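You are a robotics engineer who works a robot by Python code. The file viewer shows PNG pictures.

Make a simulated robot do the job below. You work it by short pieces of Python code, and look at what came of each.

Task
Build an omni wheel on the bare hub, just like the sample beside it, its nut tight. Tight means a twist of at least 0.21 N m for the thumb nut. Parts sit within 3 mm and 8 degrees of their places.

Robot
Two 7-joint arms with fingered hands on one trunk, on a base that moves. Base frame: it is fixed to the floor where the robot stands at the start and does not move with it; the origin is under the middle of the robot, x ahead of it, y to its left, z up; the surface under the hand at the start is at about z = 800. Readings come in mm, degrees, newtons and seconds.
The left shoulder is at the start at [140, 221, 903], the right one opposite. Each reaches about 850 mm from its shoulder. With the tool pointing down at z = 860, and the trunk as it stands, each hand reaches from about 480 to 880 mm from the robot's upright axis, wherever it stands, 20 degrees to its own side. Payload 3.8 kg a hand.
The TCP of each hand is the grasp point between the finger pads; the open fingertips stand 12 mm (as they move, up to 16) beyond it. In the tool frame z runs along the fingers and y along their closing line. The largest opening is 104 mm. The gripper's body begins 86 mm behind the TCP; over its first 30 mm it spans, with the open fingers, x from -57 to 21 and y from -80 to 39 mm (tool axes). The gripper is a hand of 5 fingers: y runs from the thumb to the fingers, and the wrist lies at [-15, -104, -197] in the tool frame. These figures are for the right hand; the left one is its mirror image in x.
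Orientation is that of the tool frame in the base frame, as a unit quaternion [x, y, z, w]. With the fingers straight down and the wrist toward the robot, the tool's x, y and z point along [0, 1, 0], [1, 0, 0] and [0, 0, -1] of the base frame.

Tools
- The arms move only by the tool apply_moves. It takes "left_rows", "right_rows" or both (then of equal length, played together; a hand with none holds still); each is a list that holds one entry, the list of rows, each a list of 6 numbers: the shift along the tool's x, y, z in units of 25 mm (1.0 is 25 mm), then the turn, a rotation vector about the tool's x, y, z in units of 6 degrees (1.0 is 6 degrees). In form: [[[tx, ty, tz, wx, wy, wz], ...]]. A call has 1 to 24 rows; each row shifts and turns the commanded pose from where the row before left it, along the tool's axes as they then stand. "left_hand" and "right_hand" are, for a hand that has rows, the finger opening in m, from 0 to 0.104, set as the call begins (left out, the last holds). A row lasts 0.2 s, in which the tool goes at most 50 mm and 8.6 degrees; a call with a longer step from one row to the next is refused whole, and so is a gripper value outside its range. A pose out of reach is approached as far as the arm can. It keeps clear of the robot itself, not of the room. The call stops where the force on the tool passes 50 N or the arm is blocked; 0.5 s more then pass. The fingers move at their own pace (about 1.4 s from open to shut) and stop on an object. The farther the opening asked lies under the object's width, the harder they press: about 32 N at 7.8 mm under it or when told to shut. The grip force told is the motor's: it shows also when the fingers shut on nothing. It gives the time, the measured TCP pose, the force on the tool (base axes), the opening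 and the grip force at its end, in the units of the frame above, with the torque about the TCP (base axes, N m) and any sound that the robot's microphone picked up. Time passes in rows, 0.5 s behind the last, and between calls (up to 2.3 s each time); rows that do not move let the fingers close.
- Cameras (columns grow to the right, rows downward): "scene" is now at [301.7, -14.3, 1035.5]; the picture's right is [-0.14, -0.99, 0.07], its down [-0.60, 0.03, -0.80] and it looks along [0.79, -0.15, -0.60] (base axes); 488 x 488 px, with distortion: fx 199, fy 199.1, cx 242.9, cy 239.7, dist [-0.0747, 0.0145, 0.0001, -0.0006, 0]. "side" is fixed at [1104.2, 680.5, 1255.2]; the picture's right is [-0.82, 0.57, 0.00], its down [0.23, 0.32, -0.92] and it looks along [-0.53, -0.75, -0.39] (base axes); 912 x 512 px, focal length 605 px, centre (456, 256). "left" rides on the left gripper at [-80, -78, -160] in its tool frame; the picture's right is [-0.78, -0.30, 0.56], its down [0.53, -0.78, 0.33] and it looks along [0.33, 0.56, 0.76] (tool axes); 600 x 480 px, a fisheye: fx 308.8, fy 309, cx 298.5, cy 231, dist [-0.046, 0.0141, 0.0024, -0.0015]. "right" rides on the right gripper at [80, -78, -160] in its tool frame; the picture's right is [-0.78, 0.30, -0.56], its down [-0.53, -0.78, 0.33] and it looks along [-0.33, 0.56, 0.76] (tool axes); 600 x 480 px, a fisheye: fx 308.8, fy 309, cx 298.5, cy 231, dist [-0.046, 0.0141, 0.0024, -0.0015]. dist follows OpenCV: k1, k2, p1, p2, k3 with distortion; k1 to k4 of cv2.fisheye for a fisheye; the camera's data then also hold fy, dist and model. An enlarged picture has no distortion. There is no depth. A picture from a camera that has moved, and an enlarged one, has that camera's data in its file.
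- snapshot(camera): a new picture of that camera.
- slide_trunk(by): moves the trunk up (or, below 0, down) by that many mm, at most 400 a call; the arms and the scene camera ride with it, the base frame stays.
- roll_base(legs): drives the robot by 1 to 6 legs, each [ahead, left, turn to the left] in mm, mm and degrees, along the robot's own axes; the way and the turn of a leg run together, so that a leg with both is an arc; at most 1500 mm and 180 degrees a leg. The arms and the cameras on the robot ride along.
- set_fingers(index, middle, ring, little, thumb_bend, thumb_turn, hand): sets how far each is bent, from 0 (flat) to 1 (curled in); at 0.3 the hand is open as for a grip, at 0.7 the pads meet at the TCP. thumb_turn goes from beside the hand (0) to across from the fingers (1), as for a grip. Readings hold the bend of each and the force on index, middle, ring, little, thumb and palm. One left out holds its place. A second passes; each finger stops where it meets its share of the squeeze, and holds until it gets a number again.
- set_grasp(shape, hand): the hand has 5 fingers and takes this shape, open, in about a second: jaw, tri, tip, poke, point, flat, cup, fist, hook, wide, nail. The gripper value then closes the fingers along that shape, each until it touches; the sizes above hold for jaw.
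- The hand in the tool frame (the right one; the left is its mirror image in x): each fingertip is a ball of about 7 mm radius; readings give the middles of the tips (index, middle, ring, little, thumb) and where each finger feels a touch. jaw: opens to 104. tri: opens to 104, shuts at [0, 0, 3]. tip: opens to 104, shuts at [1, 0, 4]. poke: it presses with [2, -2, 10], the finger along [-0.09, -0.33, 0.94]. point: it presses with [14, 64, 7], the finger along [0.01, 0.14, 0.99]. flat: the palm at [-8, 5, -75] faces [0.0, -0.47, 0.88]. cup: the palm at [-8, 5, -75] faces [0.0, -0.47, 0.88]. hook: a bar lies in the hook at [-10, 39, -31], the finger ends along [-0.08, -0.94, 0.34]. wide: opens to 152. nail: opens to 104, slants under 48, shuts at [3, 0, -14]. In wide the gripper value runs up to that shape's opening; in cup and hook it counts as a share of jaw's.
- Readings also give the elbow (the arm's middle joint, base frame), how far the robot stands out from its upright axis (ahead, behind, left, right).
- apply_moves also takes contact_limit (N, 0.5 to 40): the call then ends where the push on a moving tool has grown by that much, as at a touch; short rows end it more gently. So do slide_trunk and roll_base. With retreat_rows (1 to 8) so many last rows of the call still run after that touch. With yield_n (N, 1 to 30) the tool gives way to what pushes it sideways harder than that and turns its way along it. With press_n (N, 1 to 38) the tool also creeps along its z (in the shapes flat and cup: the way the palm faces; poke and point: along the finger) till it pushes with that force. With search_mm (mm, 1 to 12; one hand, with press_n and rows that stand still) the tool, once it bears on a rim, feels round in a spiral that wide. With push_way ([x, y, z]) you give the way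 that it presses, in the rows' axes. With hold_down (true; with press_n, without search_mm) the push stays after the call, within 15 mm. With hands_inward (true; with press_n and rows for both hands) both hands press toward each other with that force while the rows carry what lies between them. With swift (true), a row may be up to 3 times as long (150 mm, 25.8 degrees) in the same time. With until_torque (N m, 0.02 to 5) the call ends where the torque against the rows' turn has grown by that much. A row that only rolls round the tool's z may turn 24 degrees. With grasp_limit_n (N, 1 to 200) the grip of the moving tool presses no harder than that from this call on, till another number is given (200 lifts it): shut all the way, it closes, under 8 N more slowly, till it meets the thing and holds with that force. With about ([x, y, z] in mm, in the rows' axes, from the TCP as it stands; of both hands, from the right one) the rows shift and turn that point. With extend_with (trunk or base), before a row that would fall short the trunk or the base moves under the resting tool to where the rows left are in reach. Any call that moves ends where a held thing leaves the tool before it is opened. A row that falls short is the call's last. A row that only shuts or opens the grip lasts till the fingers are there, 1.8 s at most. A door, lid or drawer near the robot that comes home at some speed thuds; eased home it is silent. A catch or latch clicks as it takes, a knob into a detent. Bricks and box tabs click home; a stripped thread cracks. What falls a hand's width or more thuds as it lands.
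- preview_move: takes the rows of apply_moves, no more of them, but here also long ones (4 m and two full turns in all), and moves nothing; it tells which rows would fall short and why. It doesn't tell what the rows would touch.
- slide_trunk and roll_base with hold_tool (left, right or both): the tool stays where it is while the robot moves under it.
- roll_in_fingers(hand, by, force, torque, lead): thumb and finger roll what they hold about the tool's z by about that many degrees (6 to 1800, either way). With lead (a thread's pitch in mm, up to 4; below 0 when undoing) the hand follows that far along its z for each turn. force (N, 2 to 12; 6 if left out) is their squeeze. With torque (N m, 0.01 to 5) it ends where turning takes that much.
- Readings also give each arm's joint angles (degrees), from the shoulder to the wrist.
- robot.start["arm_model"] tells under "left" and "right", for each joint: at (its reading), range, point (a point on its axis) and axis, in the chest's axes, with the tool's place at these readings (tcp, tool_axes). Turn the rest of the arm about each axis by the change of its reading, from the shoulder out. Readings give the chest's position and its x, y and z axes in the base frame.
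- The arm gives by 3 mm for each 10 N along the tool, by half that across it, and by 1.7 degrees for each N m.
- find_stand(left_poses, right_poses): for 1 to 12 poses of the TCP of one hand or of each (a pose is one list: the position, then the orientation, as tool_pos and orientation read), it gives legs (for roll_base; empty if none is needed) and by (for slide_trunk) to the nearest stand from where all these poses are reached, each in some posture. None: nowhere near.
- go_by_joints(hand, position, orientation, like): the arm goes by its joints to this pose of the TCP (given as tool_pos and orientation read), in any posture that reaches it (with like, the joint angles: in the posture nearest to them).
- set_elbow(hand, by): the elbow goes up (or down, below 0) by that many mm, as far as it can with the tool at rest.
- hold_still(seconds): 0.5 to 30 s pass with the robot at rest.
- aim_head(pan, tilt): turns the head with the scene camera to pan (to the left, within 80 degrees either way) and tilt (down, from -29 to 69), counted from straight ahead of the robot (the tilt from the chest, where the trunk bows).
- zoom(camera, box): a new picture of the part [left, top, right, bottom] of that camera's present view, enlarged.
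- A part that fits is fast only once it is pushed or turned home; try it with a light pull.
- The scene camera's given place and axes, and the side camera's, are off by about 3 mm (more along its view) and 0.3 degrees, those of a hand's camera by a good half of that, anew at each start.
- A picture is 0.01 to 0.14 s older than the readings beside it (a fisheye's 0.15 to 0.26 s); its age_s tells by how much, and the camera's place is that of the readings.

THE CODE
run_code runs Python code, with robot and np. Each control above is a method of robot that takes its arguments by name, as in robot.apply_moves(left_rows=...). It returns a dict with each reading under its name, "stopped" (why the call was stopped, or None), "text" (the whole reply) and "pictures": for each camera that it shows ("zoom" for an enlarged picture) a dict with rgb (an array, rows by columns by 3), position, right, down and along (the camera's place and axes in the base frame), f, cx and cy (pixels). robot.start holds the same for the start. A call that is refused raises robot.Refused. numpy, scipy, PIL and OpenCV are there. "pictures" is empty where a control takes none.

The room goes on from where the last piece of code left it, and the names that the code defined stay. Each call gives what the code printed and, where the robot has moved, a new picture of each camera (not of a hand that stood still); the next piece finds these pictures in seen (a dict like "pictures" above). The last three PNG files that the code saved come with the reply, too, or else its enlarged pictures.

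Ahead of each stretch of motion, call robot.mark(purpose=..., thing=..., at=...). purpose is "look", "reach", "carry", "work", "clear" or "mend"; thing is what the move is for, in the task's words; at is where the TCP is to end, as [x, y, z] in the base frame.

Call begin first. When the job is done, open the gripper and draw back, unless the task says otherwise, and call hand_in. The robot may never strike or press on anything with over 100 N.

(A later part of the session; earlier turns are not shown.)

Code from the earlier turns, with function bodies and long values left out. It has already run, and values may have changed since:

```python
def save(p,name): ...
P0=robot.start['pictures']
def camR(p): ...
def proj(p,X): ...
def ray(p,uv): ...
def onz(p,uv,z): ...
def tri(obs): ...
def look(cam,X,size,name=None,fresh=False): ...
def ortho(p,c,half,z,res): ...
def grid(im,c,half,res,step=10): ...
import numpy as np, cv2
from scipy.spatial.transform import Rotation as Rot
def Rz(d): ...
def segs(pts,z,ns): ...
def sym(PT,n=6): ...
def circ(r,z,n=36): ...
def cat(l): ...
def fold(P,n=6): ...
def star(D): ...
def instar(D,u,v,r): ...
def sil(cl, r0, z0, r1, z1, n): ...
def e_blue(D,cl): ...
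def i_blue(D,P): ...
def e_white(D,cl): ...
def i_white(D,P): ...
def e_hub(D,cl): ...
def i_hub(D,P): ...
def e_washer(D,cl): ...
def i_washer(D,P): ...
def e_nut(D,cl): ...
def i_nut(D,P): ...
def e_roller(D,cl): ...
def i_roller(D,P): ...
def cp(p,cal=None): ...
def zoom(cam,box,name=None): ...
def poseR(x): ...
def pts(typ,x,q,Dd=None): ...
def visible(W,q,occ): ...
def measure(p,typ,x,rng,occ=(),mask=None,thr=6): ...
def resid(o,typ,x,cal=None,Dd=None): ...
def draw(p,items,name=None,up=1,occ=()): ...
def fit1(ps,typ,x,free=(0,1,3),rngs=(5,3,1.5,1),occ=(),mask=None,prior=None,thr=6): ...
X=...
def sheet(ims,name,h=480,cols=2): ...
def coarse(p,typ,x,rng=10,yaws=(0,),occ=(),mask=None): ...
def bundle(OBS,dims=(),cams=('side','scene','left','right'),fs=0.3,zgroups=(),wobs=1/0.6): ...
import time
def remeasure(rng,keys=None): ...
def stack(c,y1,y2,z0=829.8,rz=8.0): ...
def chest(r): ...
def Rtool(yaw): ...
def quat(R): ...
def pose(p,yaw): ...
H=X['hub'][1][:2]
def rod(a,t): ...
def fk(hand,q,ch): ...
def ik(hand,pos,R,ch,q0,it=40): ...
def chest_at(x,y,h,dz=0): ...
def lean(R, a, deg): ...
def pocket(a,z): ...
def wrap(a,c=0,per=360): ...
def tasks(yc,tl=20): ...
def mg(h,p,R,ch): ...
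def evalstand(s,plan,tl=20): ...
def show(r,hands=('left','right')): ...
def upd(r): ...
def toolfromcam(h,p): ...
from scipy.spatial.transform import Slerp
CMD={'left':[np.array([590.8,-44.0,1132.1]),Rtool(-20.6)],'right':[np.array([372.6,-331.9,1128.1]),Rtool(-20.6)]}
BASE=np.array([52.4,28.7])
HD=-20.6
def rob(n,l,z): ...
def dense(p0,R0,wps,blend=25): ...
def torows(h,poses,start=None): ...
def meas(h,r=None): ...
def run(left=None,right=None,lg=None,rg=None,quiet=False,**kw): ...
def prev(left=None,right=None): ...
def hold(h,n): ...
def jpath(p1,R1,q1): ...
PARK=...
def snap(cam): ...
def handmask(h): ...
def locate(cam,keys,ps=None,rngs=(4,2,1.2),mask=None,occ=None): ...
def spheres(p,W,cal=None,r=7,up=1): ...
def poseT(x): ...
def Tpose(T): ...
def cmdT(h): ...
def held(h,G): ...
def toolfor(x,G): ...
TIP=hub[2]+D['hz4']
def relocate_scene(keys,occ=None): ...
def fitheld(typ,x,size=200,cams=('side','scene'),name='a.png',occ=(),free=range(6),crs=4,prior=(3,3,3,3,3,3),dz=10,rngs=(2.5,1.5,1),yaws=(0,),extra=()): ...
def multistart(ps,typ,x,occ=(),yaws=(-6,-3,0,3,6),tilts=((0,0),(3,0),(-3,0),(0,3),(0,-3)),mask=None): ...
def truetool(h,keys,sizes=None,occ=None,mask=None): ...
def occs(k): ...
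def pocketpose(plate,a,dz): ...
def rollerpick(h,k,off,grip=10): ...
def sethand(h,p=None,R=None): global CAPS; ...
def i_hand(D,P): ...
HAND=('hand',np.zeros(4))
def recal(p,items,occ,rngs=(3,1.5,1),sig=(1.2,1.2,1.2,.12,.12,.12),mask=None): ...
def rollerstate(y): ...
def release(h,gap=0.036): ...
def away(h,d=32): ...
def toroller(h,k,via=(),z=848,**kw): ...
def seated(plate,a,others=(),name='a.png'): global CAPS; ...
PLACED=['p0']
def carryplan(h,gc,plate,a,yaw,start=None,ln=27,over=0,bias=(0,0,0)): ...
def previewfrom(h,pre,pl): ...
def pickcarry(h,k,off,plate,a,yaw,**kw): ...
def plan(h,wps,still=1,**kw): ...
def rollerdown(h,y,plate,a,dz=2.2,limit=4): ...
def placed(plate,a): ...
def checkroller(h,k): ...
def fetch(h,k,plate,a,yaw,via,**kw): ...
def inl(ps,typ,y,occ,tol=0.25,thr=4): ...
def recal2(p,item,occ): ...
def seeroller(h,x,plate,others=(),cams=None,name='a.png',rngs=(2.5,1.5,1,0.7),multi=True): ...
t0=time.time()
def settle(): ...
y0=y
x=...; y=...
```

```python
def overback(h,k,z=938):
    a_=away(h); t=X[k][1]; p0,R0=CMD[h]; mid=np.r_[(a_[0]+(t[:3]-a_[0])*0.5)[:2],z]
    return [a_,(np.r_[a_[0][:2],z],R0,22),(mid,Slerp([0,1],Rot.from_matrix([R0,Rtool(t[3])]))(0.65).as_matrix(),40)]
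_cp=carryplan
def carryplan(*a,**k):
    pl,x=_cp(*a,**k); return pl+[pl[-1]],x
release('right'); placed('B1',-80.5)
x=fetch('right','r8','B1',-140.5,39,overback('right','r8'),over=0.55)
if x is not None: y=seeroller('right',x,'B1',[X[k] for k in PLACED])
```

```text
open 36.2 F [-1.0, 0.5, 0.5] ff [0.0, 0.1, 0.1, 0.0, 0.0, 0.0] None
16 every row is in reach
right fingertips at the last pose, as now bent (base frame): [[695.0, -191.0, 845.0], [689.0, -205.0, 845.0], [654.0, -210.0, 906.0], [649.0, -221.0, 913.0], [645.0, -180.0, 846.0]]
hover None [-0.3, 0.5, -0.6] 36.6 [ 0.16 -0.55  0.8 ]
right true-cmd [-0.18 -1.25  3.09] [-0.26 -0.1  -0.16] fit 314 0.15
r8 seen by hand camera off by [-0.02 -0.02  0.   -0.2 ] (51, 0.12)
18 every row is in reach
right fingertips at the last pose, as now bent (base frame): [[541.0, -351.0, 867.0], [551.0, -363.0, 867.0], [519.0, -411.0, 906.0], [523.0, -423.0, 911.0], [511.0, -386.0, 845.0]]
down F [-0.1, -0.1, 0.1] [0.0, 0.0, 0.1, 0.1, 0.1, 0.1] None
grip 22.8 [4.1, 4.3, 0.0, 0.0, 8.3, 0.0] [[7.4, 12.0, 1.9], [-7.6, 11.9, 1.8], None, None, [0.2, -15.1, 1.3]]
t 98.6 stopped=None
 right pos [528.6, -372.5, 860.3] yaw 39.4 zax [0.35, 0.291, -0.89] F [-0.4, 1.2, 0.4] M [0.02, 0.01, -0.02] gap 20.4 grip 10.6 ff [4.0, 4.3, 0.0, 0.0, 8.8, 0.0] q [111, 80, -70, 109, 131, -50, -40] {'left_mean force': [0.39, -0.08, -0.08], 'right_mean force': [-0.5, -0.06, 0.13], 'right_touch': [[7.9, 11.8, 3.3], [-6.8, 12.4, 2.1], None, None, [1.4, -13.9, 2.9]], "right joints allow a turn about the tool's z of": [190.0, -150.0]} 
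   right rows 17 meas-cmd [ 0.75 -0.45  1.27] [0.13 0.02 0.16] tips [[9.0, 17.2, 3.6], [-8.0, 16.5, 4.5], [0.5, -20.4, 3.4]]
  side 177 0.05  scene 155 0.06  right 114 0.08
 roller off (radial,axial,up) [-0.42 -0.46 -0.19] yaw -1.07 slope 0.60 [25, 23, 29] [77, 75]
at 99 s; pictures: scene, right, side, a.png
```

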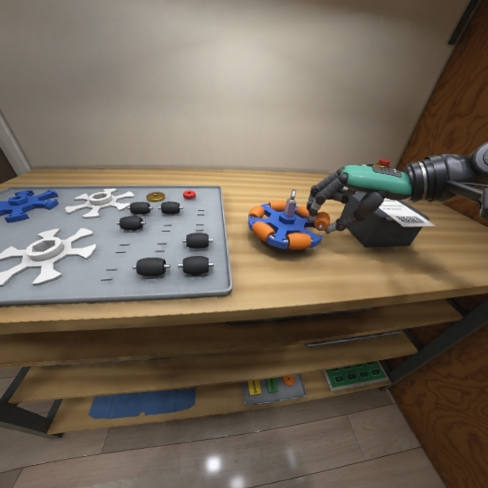

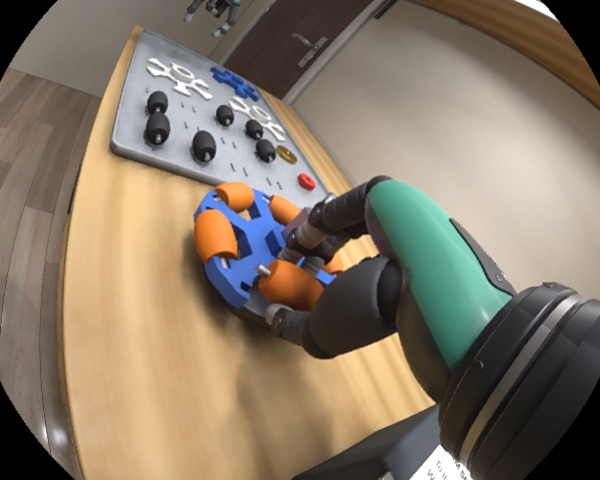

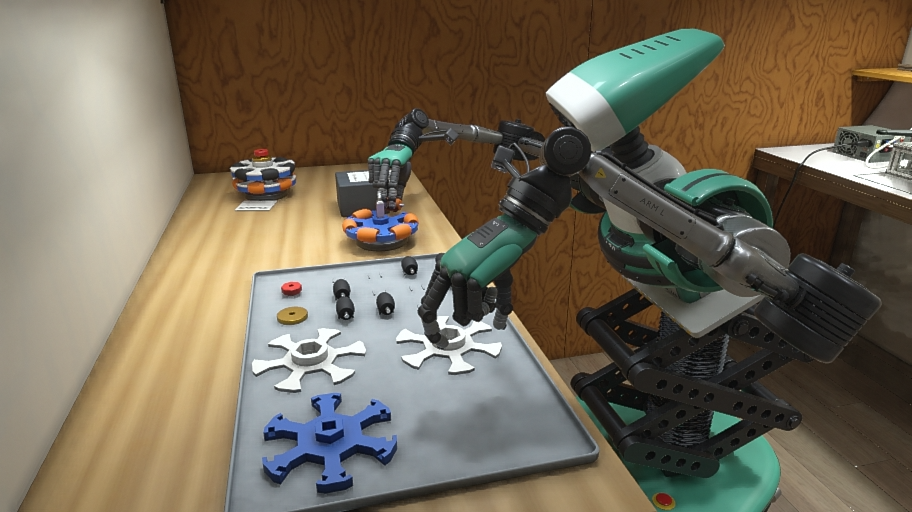

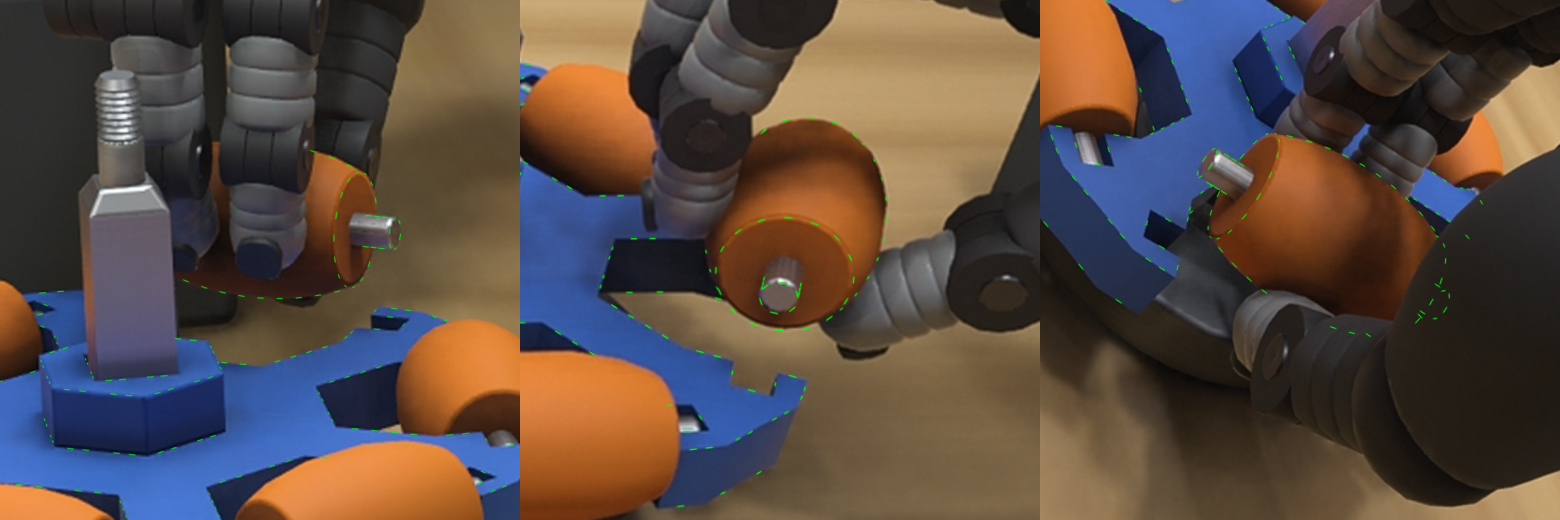

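```python
print('roller in tool',CMD['right'][1].T@(y[:3]-CMD['right'][0]))
q=cp(P0['side'])
LAB=np.array([onz(q,uv,870) for uv in ((349,181.5),(401,179),(397,170.5),(347,172.5))]); BOX=np.array([onz(q,uv,868) for uv in ((338,186),(388,183.5),(385,171),(335,174))])
for P in list(LAB)+list(BOX): print((Rz(-HD)[:2,:2]@(P[:2]-BASE)).round(),end=' ')
def boxclear(p,R,s=-1):
    g=np.linspace(0,1,12); pts_=[]
    for Q in (LAB,BOX): pts_+=[Q[0]+(Q[1]-Q[0])*a+(Q[3]-Q[0])*b for a in g for b in g]
    pts_=np.array(pts_); out=[]
    for c,r in (((15*s,-10,-85),38),((15*s,-45,-120),40),((15*s,-80,-160),42),((15*s,-104,-197),42),((0,-48,-95),24),((0,-42,-60),15),((45*s,15,-50),22)):
        out.append(round(np.linalg.norm(pts_-(p+R@np.array(c)),axis=1).min()-r))
    return out
tgt,a=pocketpose('B1',-140.5,3)
for ex in (0,5,10):
    dR=lean(np.eye(3),a,ex); print('\n',ex,boxclear(tgt+dR@(CMD['right'][0]-y[:3]),dR@CMD['right'][1]))
```

```text
roller in tool [-0.78  0.36 -0.93]
[ 659. -366.] [ 541. -356.] [ 538. -431.] [ 656. -444.] [ 685. -343.] [ 575. -334.] [ 566. -442.] [ 685. -445.] 
 0 [50, 33, 37, 62, 46, 58, 79]

 5 [44, 24, 25, 49, 40, 56, 75]

 10 [37, 16, 13, 35, 36, 55, 71]
at 99 s; pictures: none, as the robot has not moved
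```

```python
def rollerdown(h,y,plate,a,dz=2.4,limit=4,extra=0):
    c,ax=rollerstate(y); tgt,a=pocketpose(plate,a,0); want=Rz(a)[:,1]
    v=np.cross(ax,want); dR=lean(np.eye(3),a,extra)@Rot.from_rotvec(v).as_matrix(); p0,R0=CMD[h]; R1=dR@R0; arm=dR@(p0-c); z0=c[2]-tgt[2]
    zs_=[z for z in (19,15.5,12,8.5,5) if dz+1<z<z0-1.5]+[dz,dz]
    pl=[(tgt+[0,0,z]+arm,R1) for z in zs_]
    r=run(**{h:pl},contact_limit=limit,quiet=True); print('down: stopped',r['stopped'],'F',r[h+'_force'],'ff',r[h+'_finger forces'],'meas-cmd',meas(h)[0]-pl[-1][0])
    return np.r_[tgt+[0,0,dz],a,0,0],r
ZOFF={'left':0.8,'right':-0.4}
def fetch(h,k,plate,a,yaw,via,**kw):
    if via is not None:
        pl=toroller(h,k,via,still=2); rr=prev(**{h:pl})
        if 'every row' not in rr['text']: return None
        robot.mark(purpose='reach',thing='roller',at=X[k][1][:3].round().tolist())
        r=run(**{h:pl},quiet=True); print('hover',r['stopped'],r[h+'_force'],r[h+'_finger_gap'],meas(h)[0]-CMD[h][0])
        if r['stopped']: return None
    off,ok=checkroller(h,k)
    if not ok or np.abs(off[:2]).max()>3.5: print('check failed'); return None
    off=np.r_[0.7*off[:2]+0.3*(meas(h)[0]-CMD[h][0])[:2],ZOFF[h]]
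    return pickcarry(h,k,off,plate,a,yaw,**kw)
x,r=rollerdown('right',y,'B1',-140.5,dz=3,extra=5)
y=seeroller('right',x,'B1',[X[k] for k in PLACED],rngs=(1.5,1,0.7))
```

```text
down: stopped None F [1.1, -0.2, 0.6] ff [4.7, 4.8, 0.0, 0.0, 8.6, 0.0] meas-cmd [-0.96 -0.09  1.95]
  side 180 0.06  scene 151 0.07  right 109 0.07
 roller off (radial,axial,up) [ 0.57 -0.47  1.29] yaw 2.19 slope -0.87 [14, 19, 24] [51, 57]
at 100 s; pictures: scene, right, side, a.png
```

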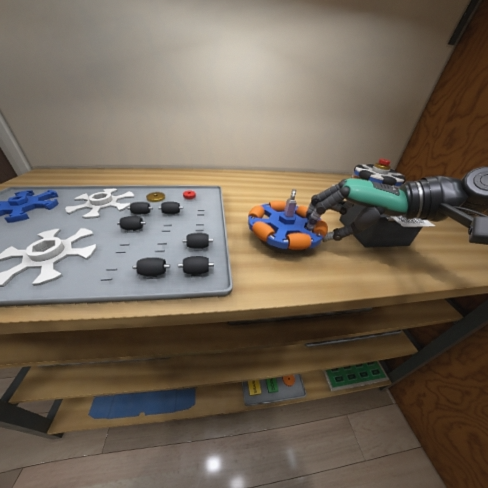

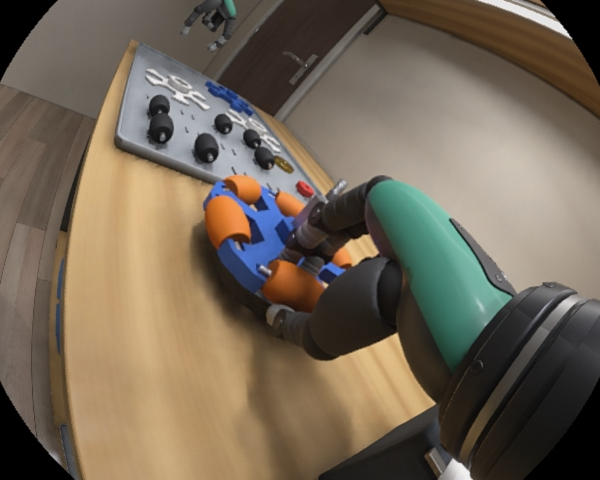

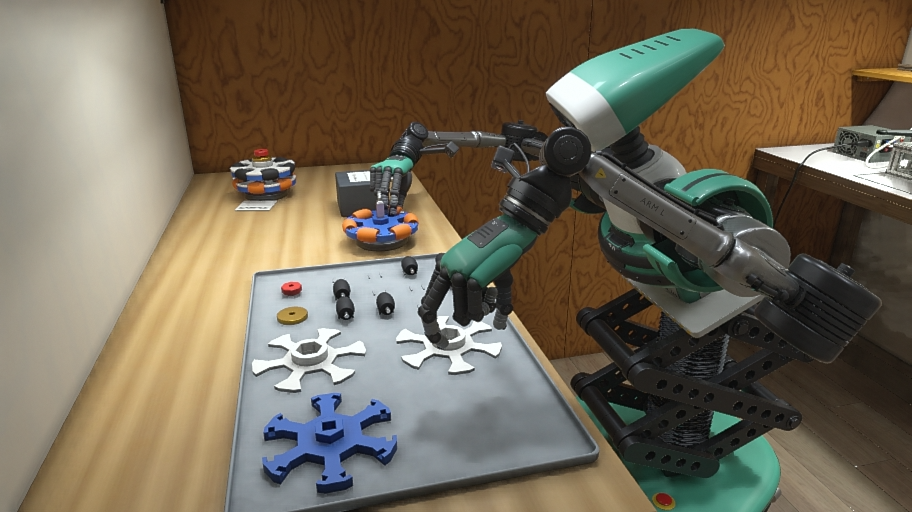

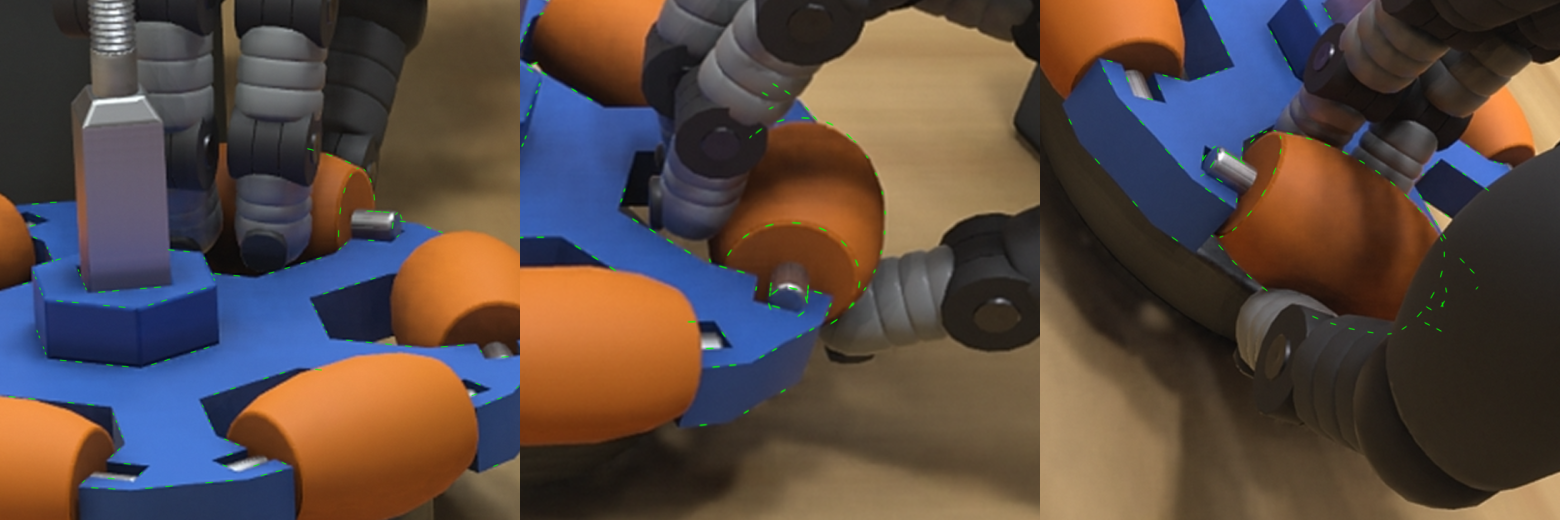

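```python
p0,R0=CMD['right']; d=Rz(x[3])@[-0.5,0.3,-2.0]; R1=Rz(-0.7)@R0
r=run(right=[(p0+d,R1)]*2,contact_limit=4)
x[2]-=0.7; y=seeroller('right',x,'B1',[X[k] for k in PLACED],rngs=(1.5,1,0.7))
```

```text
t 100.8 stopped=None
 right pos [527.6, -372.8, 838.5] yaw 39.8 zax [0.403, 0.344, -0.848] F [-0.1, -0.1, 0.6] M [0.0, 0.0, -0.04] gap 21.9 grip 9.9 ff [5.4, 4.5, 0.0, 0.0, 9.0, 0.0] q [105, 83, -70, 111, 139, -44, -52] {'right_touch': [[8.1, 13.7, 3.3], [-7.3, 11.7, 2.2], None, None, [0.6, -13.0, 2.3]], "right joints allow a turn about the tool's z of": [180.0, -150.0]} 
   right rows 2 meas-cmd [-0.83 -0.27  0.25] [-0.14 -0.11  0.27] tips [[8.0, 17.3, 4.1], [-8.0, 16.5, 4.5], [0.5, -20.4, 3.4]]
  side 183 0.07  scene 152 0.07  right 113 0.07
 roller off (radial,axial,up) [-0.5  -0.07 -0.36] yaw -1.14 slope 0.02 [12, 7, 18] [37, 36, 35]
at 101 s; pictures: scene, right, side, a.png
```

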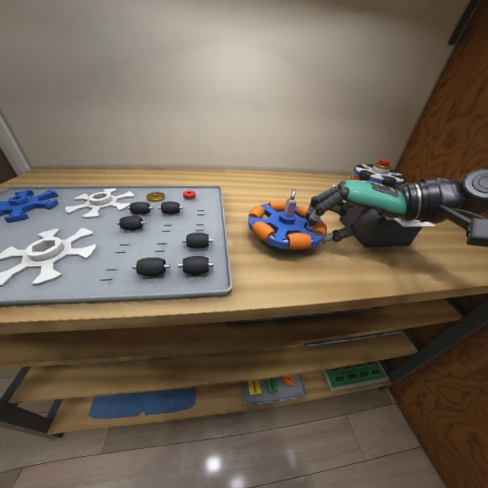

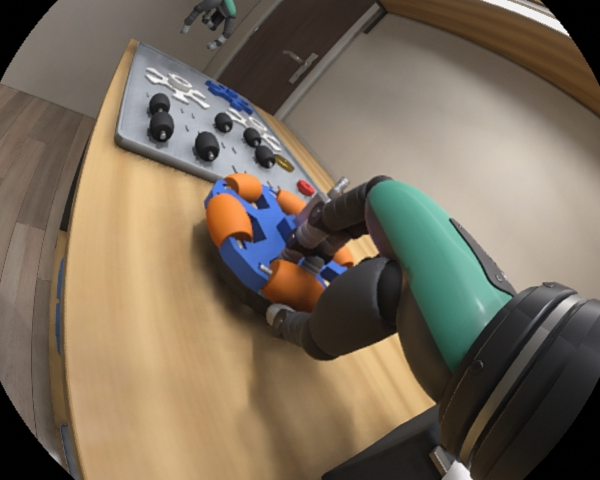

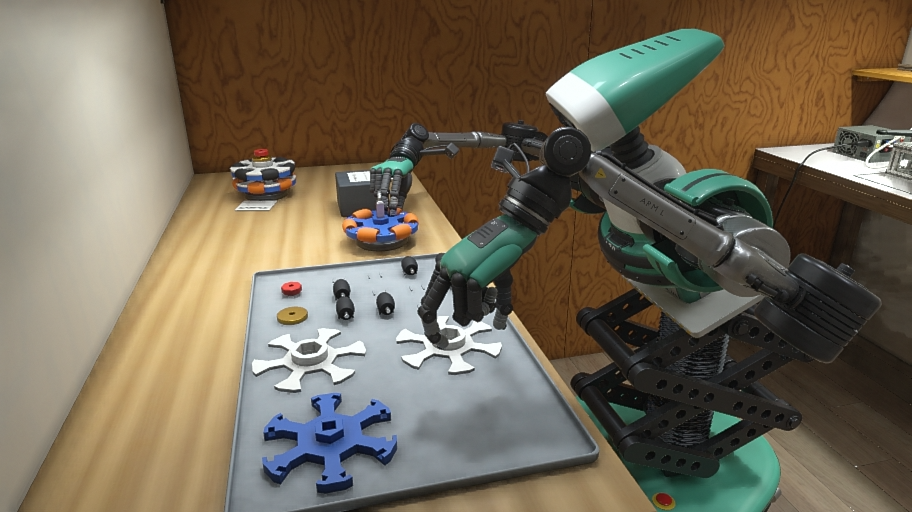

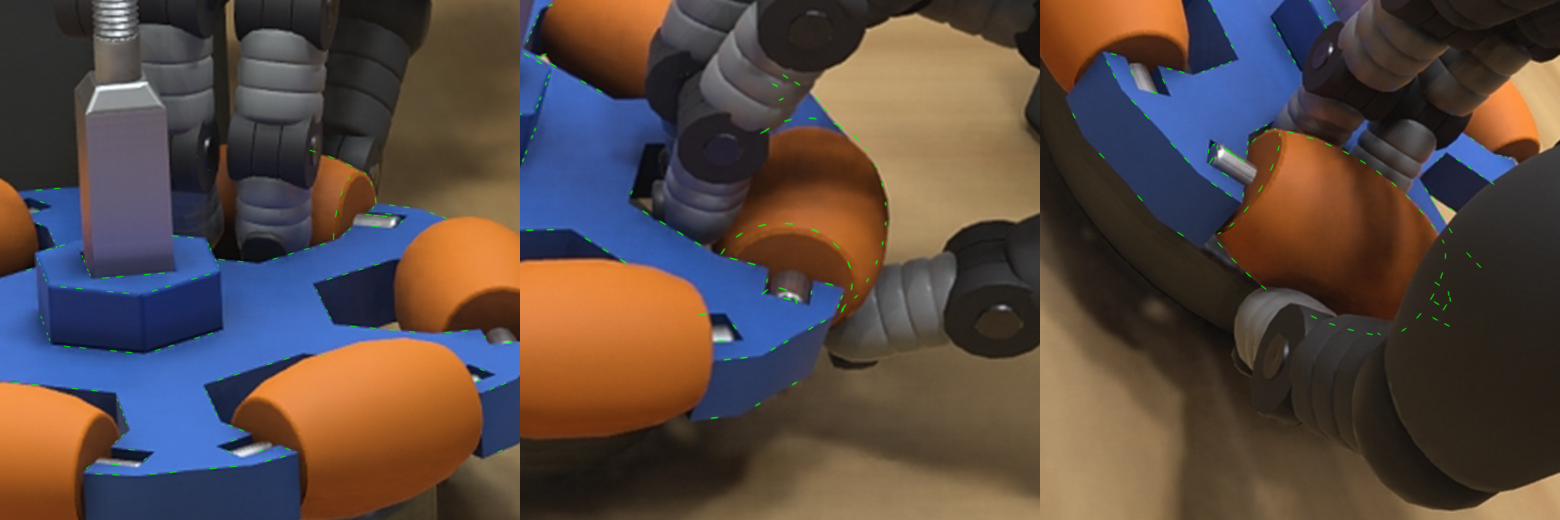

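```python
release('right'); placed('B1',-140.5)
w1=X['w1'][1]; Rg=lean(Rtool(-25),-25+180,1.5)
pr=plan('right',[away('right'),(rob(560,-290,940),lean(Rtool(10),-150,12),35),PARK],v=40,v0=8,still=0)
pl=plan('left',[(np.r_[w1[:2],885],Rg,25),(np.r_[w1[:2],846],Rg)],v=20,n=len(pr)-2,still=2)
rr=prev(pl,pr)
robot.mark(purpose='reach',thing='first white cover',at=[*w1[:2].round().tolist(),822])
if 'every row' in rr['text']: r=run(left=pl,right=pr,lg=0.060)
relocate_scene(['B1','w2','r2','r5'],occ=[X['hub']]+[X[k] for k in PLACED])
ps=seated('B1',0); sheet([draw(p,[X['B1']]+[X[k] for k in PLACED],occ=[X['hub']]) for p in ps],'a.png',h=512)
sethand('left'); p,R,c,ps=truetool('left',['w1','r1','r6','r9','w2'],occ=[HAND])
q=cp(ps[0],c); q['cam']='none'; print(fit1([q],*X['w1'],rngs=(3,1.5,1),occ=[HAND])[0]-w1)
```

```text
open 38.2 F [-0.4, 1.6, -0.8] ff [0.0, 0.9, 0.0, 0.0, 0.0, 0.1] None
14 every row is in reach
left fingertips at the last pose, as now bent (base frame): [[721.0, 48.0, 844.0], [729.0, 65.0, 844.0], [693.0, 99.0, 902.0], [697.0, 110.0, 908.0], [655.0, 89.0, 843.0]]
right fingertips at the last pose, as now bent (base frame): [[438.0, -616.0, 946.0], [426.0, -630.0, 946.0], [392.0, -625.0, 1007.0], [383.0, -634.0, 1014.0], [390.0, -593.0, 947.0]]
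t 106.2 stopped=None
 left pos [689.3, 73.1, 847.8] yaw -25.0 zax [0.03, -0.009, -1.0] F [0.3, 0.0, 0.1] M [0.04, -0.03, 0.0] gap 60.1 grip 0.0 ff [0.1, 0.1, 0.0, 0.0, 0.0, 0.0] q [122, 74, -73, 119, 77, -80, 41]
 right pos [409.8, -608.8, 950.1] yaw -35.1 zax [-0.001, 0.002, -1.0] F [0.6, 0.5, -0.2] M [-0.01, -0.01, 0.02] gap 37.0 grip 0.2 ff [0.1, 0.0, 0.0, 0.1, 0.0, 0.0] q [124, 81, -57, 95, 77, -97, 24] {"left joints allow a turn about the tool's z of": [170.0, -150.0], "right joints allow a turn about the tool's z of": [60.0, -90.0]} 
   left rows 14 meas-cmd [-2.2   0.94  1.8 ] [ 0.09 -0.35 -0.  ] tips [[-9.1, 36.8, 4.0], [8.6, 37.9, 3.7], [0.0, -38.5, 3.3]]
   right rows 14 meas-cmd [-1.43 -0.52  0.1 ] [ 0.1   0.05 -0.08] tips [[9.1, 24.5, 4.1], [-9.2, 24.6, 3.6], [-0.1, -25.6, 2.4]]
scene cal [-1.45  1.83  6.08  0.2   0.16  0.09] change [-0.14 -0.26  0.29  0.03 -0.01  0.01] [('B1', 0.14), ('w2', 0.09), ('r2', 0.2), ('r5', 0.24)]
left true-cmd [-0.99  0.3   1.51] [ 0.1  -0.33 -0.01] fit 586 0.1
[ 0.01  0.    0.   -0.03]
at 106 s; pictures: scene, right, left, side, a.png
```

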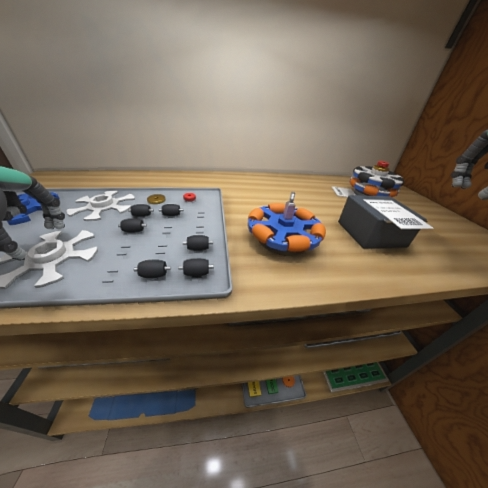

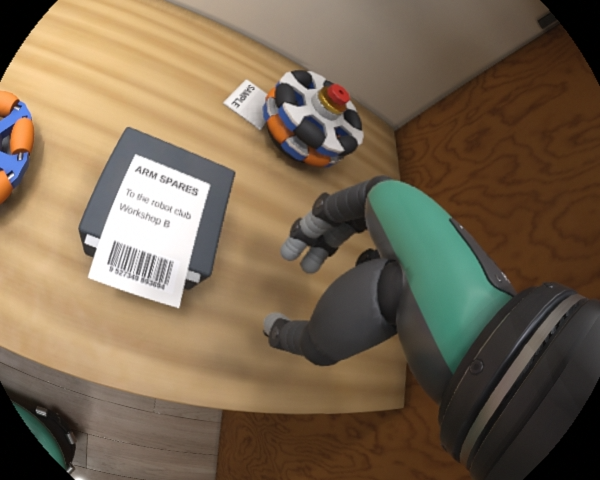

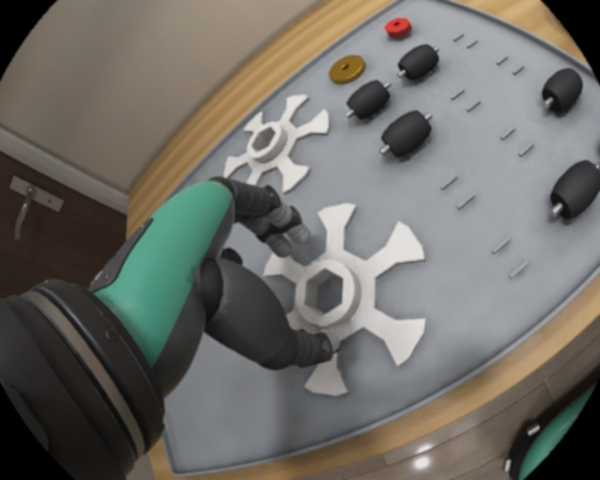

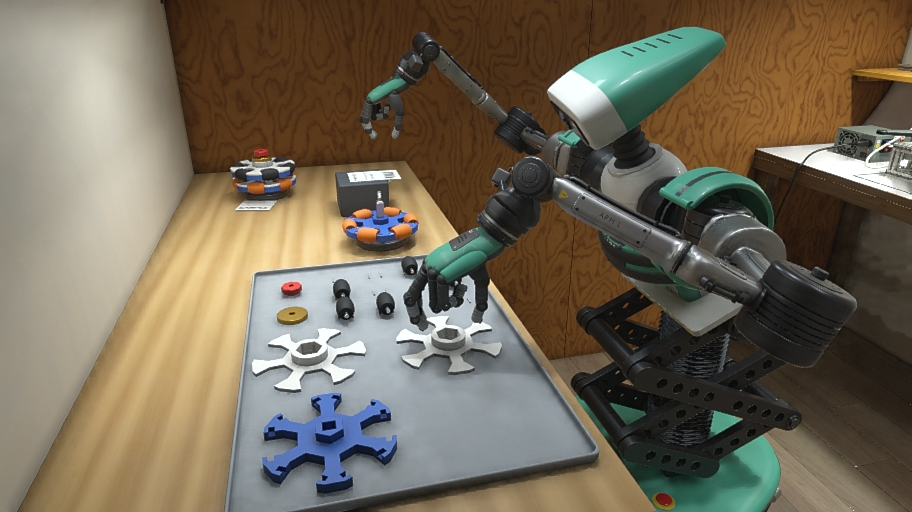

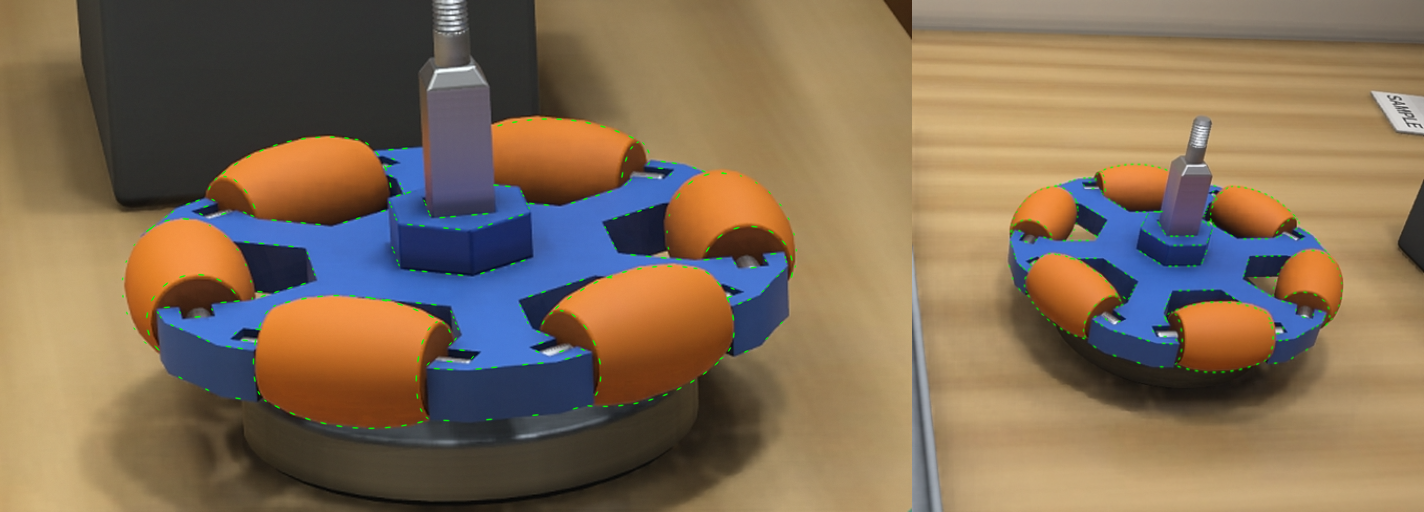

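```python
def platepick(k,Rg,off,zball,grip,yc=0.3):
    x=X[k][1]; pg=np.r_[x[:2],x[2]+zball]-Rg@[0,yc,3.4]-off
    robot.mark(purpose='reach',thing={'white':'white cover','blue':'blue plate'}[X[k][0]],at=pg.round().tolist())
    r=run(left=plan('left',[(pg,Rg)],v=14,v0=8,v1=4,still=0),quiet=True); print('down F',r['left_force'],r['left_finger forces'],r['stopped'])
    if r['stopped'] or max(r['left_finger forces'])>4: return None
    r=run(left=hold('left',3),lg=0.0,grasp_limit_n=grip,quiet=True); print('grip',r['left_finger_gap'],r['left_finger forces'],r.get('left_touch'),r['left_force'])
    if min(r['left_finger forces'][4],sum(r['left_finger forces'][:2]))<grip*0.3:
        r=settle(); print('grip',r['left_finger_gap'],r['left_finger forces'],r.get('left_touch'),r['left_force'])
    return np.linalg.inv(cmdT('left'))@poseT(x)
def platecarry(G,yaw,z,thing):
    pt,Rt=toolfor([*H,z,yaw,0,0],G); p0,R0=CMD['left']; u=(pt-p0); u[2]=0; L=np.linalg.norm(u); u/=L
    pl=plan('left',[(p0+[0,0,32],R0,14),(p0+u*70+[0,0,75],R0,40),(pt-u*160+[0,0,12],Rt,60),(pt-u*25+[0,0,10],Rt,15),(pt,Rt)],v=36,v0=5,v1=6,still=2)
    rr=prev(pl[:-1][::2]+[pl[-1]])
    if 'every row' not in rr['text']: return None
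    robot.mark(purpose='carry',thing=thing,at=[*H.round().tolist(),870]); return run(left=pl)
G=platepick('w1',Rg,np.array([-1.2,0.4,1.2]),5+9.3,14)
if G is not None:
    r=platecarry(G,w1[3],TIP+9,'first white cover')
    x=held('left',G); sethand('left'); WHEEL=[X['hub'],X['B1']]+[X[k] for k in PLACED]
    y,ps=fitheld('white',x,occ=[HAND],yaws=np.arange(-8,9,2),rngs=(3,2,1.5,1))
```

```text
down F [0.4, 0.6, 0.3] [0.0, 0.0, 0.0, 0.0, 0.0, 0.0] None
grip 42.1 [6.2, 6.1, 0.0, 0.0, 12.2, 0.1] [[-7.6, 22.5, 4.1], [7.1, 23.6, 3.6], None, None, [5.6, -35.0, 11.1]] [-0.7, -0.5, 1.8]
10 every row is in reach
left fingertips at the last pose, as now bent (base frame): [[596.0, -354.0, 928.0], [604.0, -338.0, 928.0], [578.0, -308.0, 994.0], [582.0, -298.0, 999.0], [547.0, -320.0, 928.0]]
t 113.2 stopped=None
 left pos [576.6, -334.0, 932.1] yaw -24.9 zax [0.026, -0.007, -1.0] F [-0.4, 1.2, -0.4] M [0.0, -0.02, 0.03] gap 38.2 grip 14.0 ff [7.4, 8.6, 0.0, 0.1, 16.0, 0.1] q [142, -6, -83, 64, 76, -89, 66] {'left_mean force': [0.03, 0.0, -1.14], 'left_touch': [[-8.0, 22.3, 4.2], [7.0, 22.1, 4.4], None, None, [0.6, -25.9, 3.6]], 'right_mean force': [-0.07, 0.0, -0.22], "left joints allow a turn about the tool's z of": [90.0, -20.0]} 
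   left rows 18 meas-cmd [-0.    0.68  0.97] [ 0.22 -0.13  0.1 ] tips [[-8.6, 26.0, 4.3], [9.0, 26.4, 3.3], [1.0, -29.2, 3.0]]
white at [ 576.3  -333.65  914.26   36.2    -0.77   -1.5 ] vs expected [ 0.54  0.8  -0.38 -3.12 -0.77 -1.5 ] [(228, 0.13), (226, 0.13)]
at 113 s; pictures: scene, left, side, a.png
```

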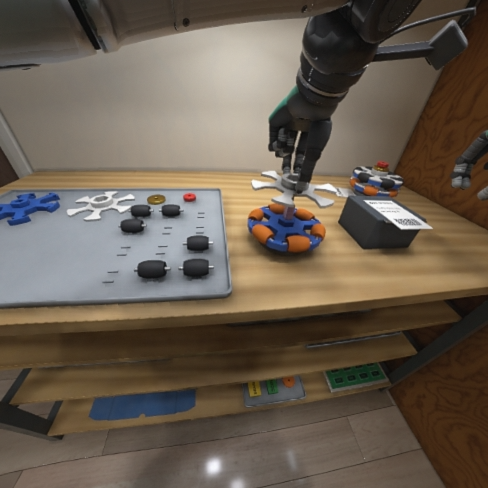

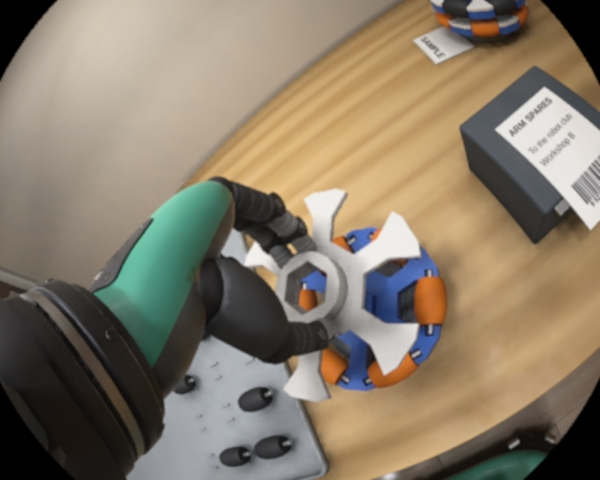

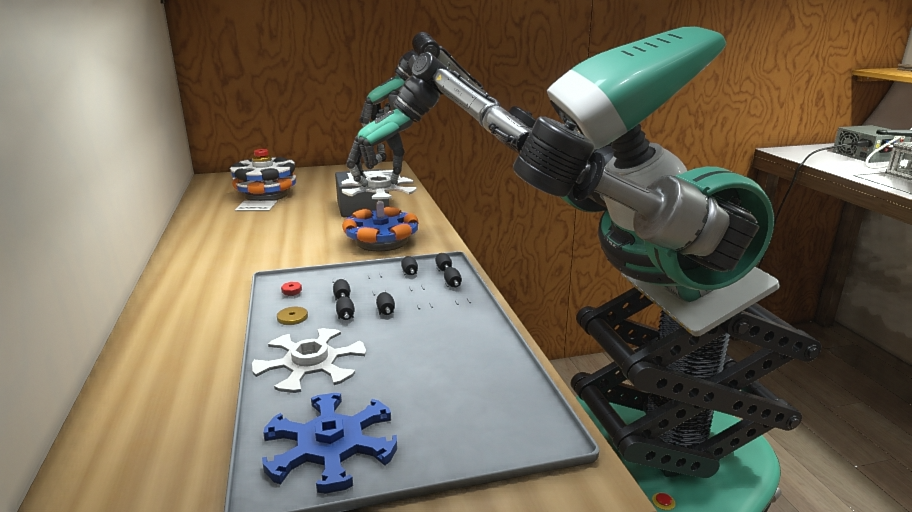

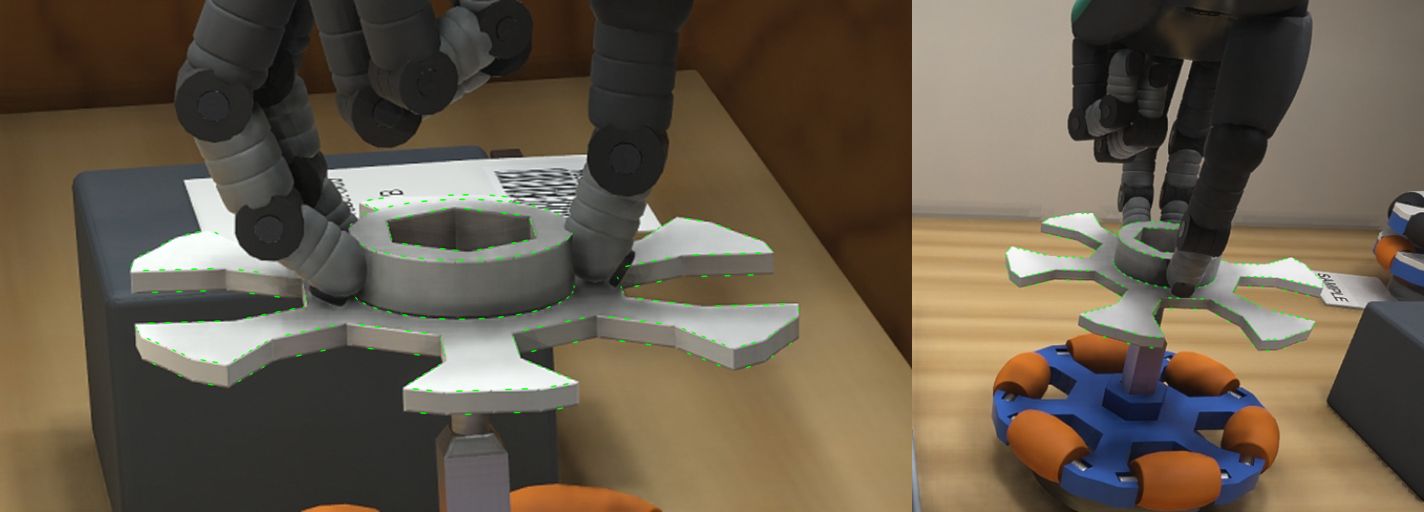

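```python
def lowerto(G,xy,yaw,z,v=16,limit=None,first=6):
    x=held('left',G); pa,Ra=toolfor([*xy,x[2]-first,yaw,0,0],G); pt,Rt=toolfor([*xy,z,yaw,0,0],G)
    if limit: 
        n=int(np.ceil((pa[2]-pt[2])/4.5)); pl=[(pa,Ra)]+[(pa+(pt-pa)*t,Rt) for t in np.linspace(0,1,n+1)[1:]]; return run(left=pl+[pl[-1]],contact_limit=limit)
    return run(left=plan('left',[(pa,Ra,2),(pt,Rt)],v=v,v0=6,v1=5,still=2))
G=np.linalg.inv(cmdT('left'))@poseT(y); B=X['B1'][1]
r=lowerto(G,B[:2],B[3]+60,857)
x=held('left',G); sethand('left')
y,ps=fitheld('white',x,occ=[HAND]+WHEEL,yaws=np.arange(-3,4,1.5),rngs=(2,1.5,1),crs=2.5)
```

```text
t 114.7 stopped=None
 left pos [575.0, -333.9, 874.2] yaw -21.9 zax [0.004, 0.005, -1.0] F [-0.5, 0.0, -1.4] M [0.0, 0.0, 0.0] gap 38.7 grip 13.8 ff [7.6, 7.5, 0.0, 0.0, 15.0, 0.0] q [140, -5, -90, 69, 76, -86, 73] {'left_mean force': [0.12, 0.28, -0.97], 'left_touch': [[-7.8, 22.4, 3.1], [7.1, 21.9, 4.0], None, None, [-0.2, -25.4, 3.6]], 'right_mean force': [-0.06, 0.23, -0.22], "left joints allow a turn about the tool's z of": [100.0, -30.0]} 
   left rows 7 meas-cmd [-2.    1.38  0.36] [ 0.16 -0.36  0.03] tips [[-8.6, 26.0, 4.3], [9.0, 26.4, 3.3], [-1.2, -29.5, 3.1]]
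white at [ 575.01 -333.79  857.54   40.57    0.26   -0.18] vs expected [-1.18  0.26  0.54  1.25  0.26 -0.18] [(229, 0.12), (218, 0.11)]
at 115 s; pictures: scene, left, side, a.png
```

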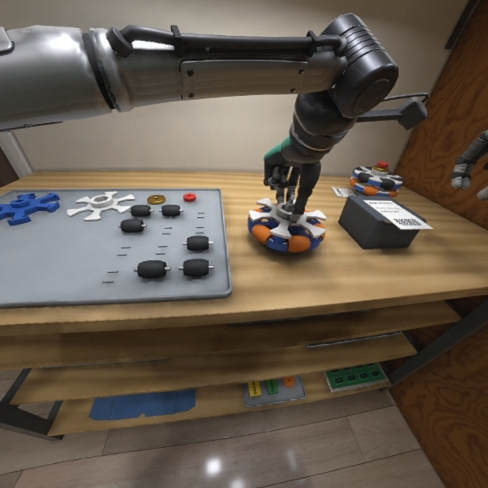

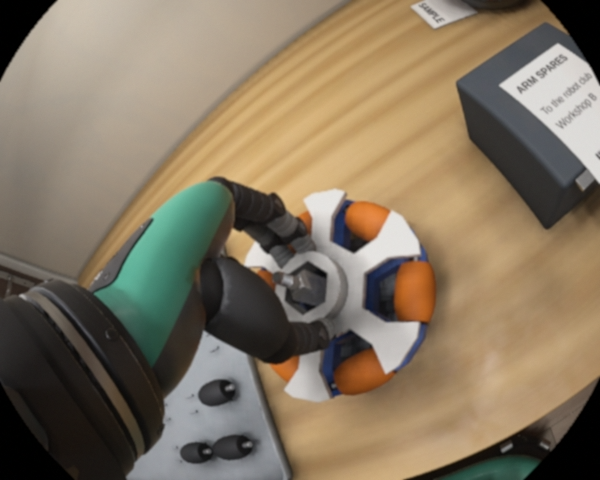

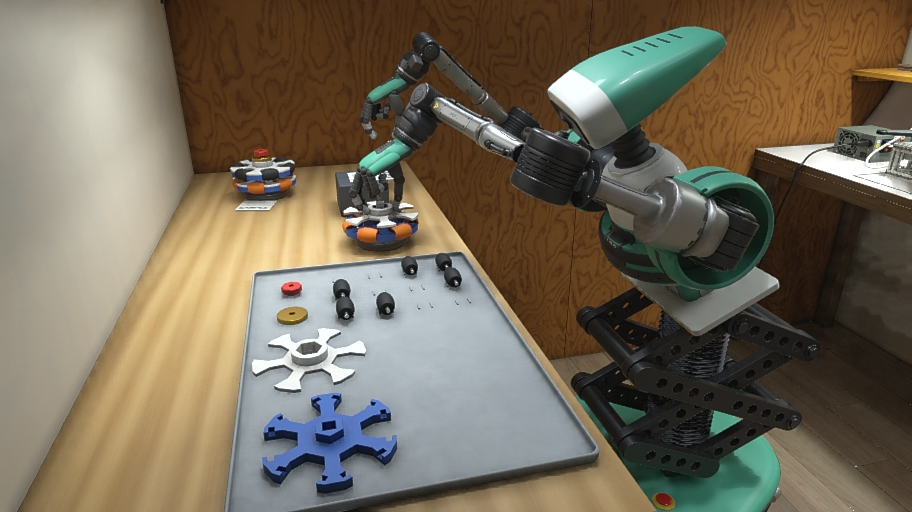

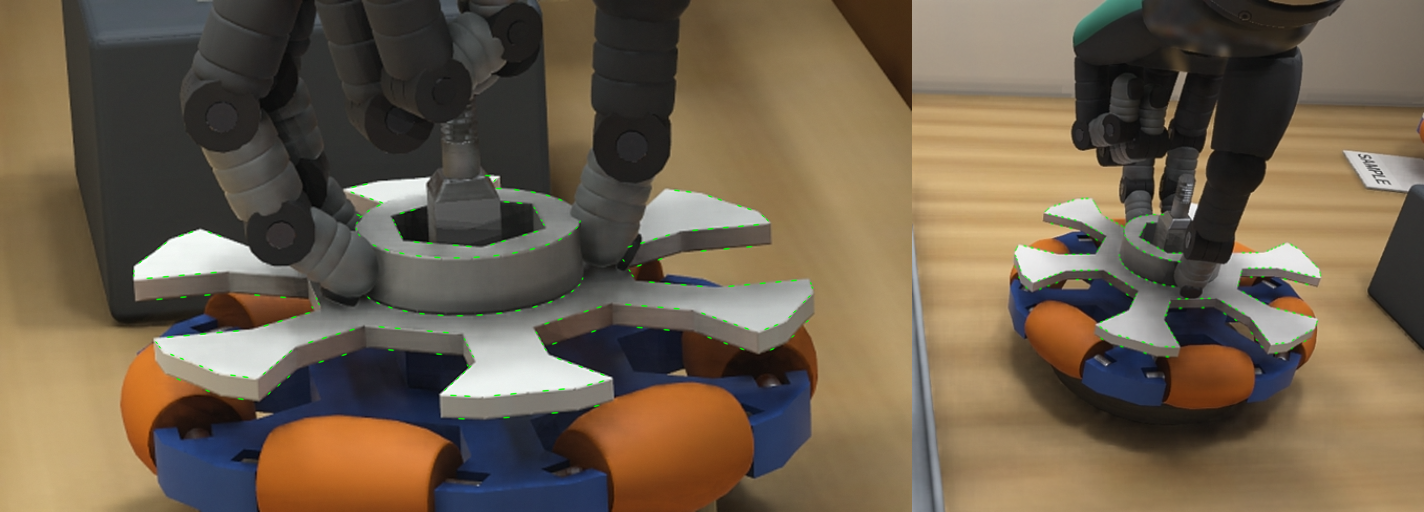

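```python
G=np.linalg.inv(cmdT('left'))@poseT(y)
r=lowerto(G,B[:2],B[3]+60,B[2]+12-0.8,limit=6,first=1.2)
x=held('left',G); sethand('left')
y,ps=fitheld('white',x,occ=[HAND]+WHEEL,yaws=np.arange(-3,4,1.5),rngs=(2,1.5,1),crs=2.5)
```

```text
t 116.1 stopped=None
 left pos [577.0, -335.2, 859.8] yaw -23.0 zax [-0.002, -0.004, -1.0] F [0.3, 0.4, 1.0] M [0.01, 0.0, 0.01] gap 37.5 grip 15.0 ff [6.9, 6.8, 0.1, 0.0, 13.2, 0.0] q [138, -4, -90, 71, 75, -84, 74] {'left_touch': [[-8.4, 22.1, 3.5], [7.2, 21.2, 5.6], None, None, [-1.4, -25.7, 3.4]], "left joints allow a turn about the tool's z of": [100.0, -40.0]} 
   left rows 6 meas-cmd [-1.2   0.3   2.08] [-0.1  -0.2   0.13] tips [[-9.1, 24.1, 4.2], [8.8, 24.6, 3.4], [-1.2, -27.4, 2.7]]
white at [ 576.29 -334.49  842.19   39.89   -0.07   -0.02] vs expected [ 0.1  -0.44  0.78  0.57 -0.07 -0.02] [(189, 0.09), (203, 0.11)]
at 116 s; pictures: scene, left, side, a.png
```

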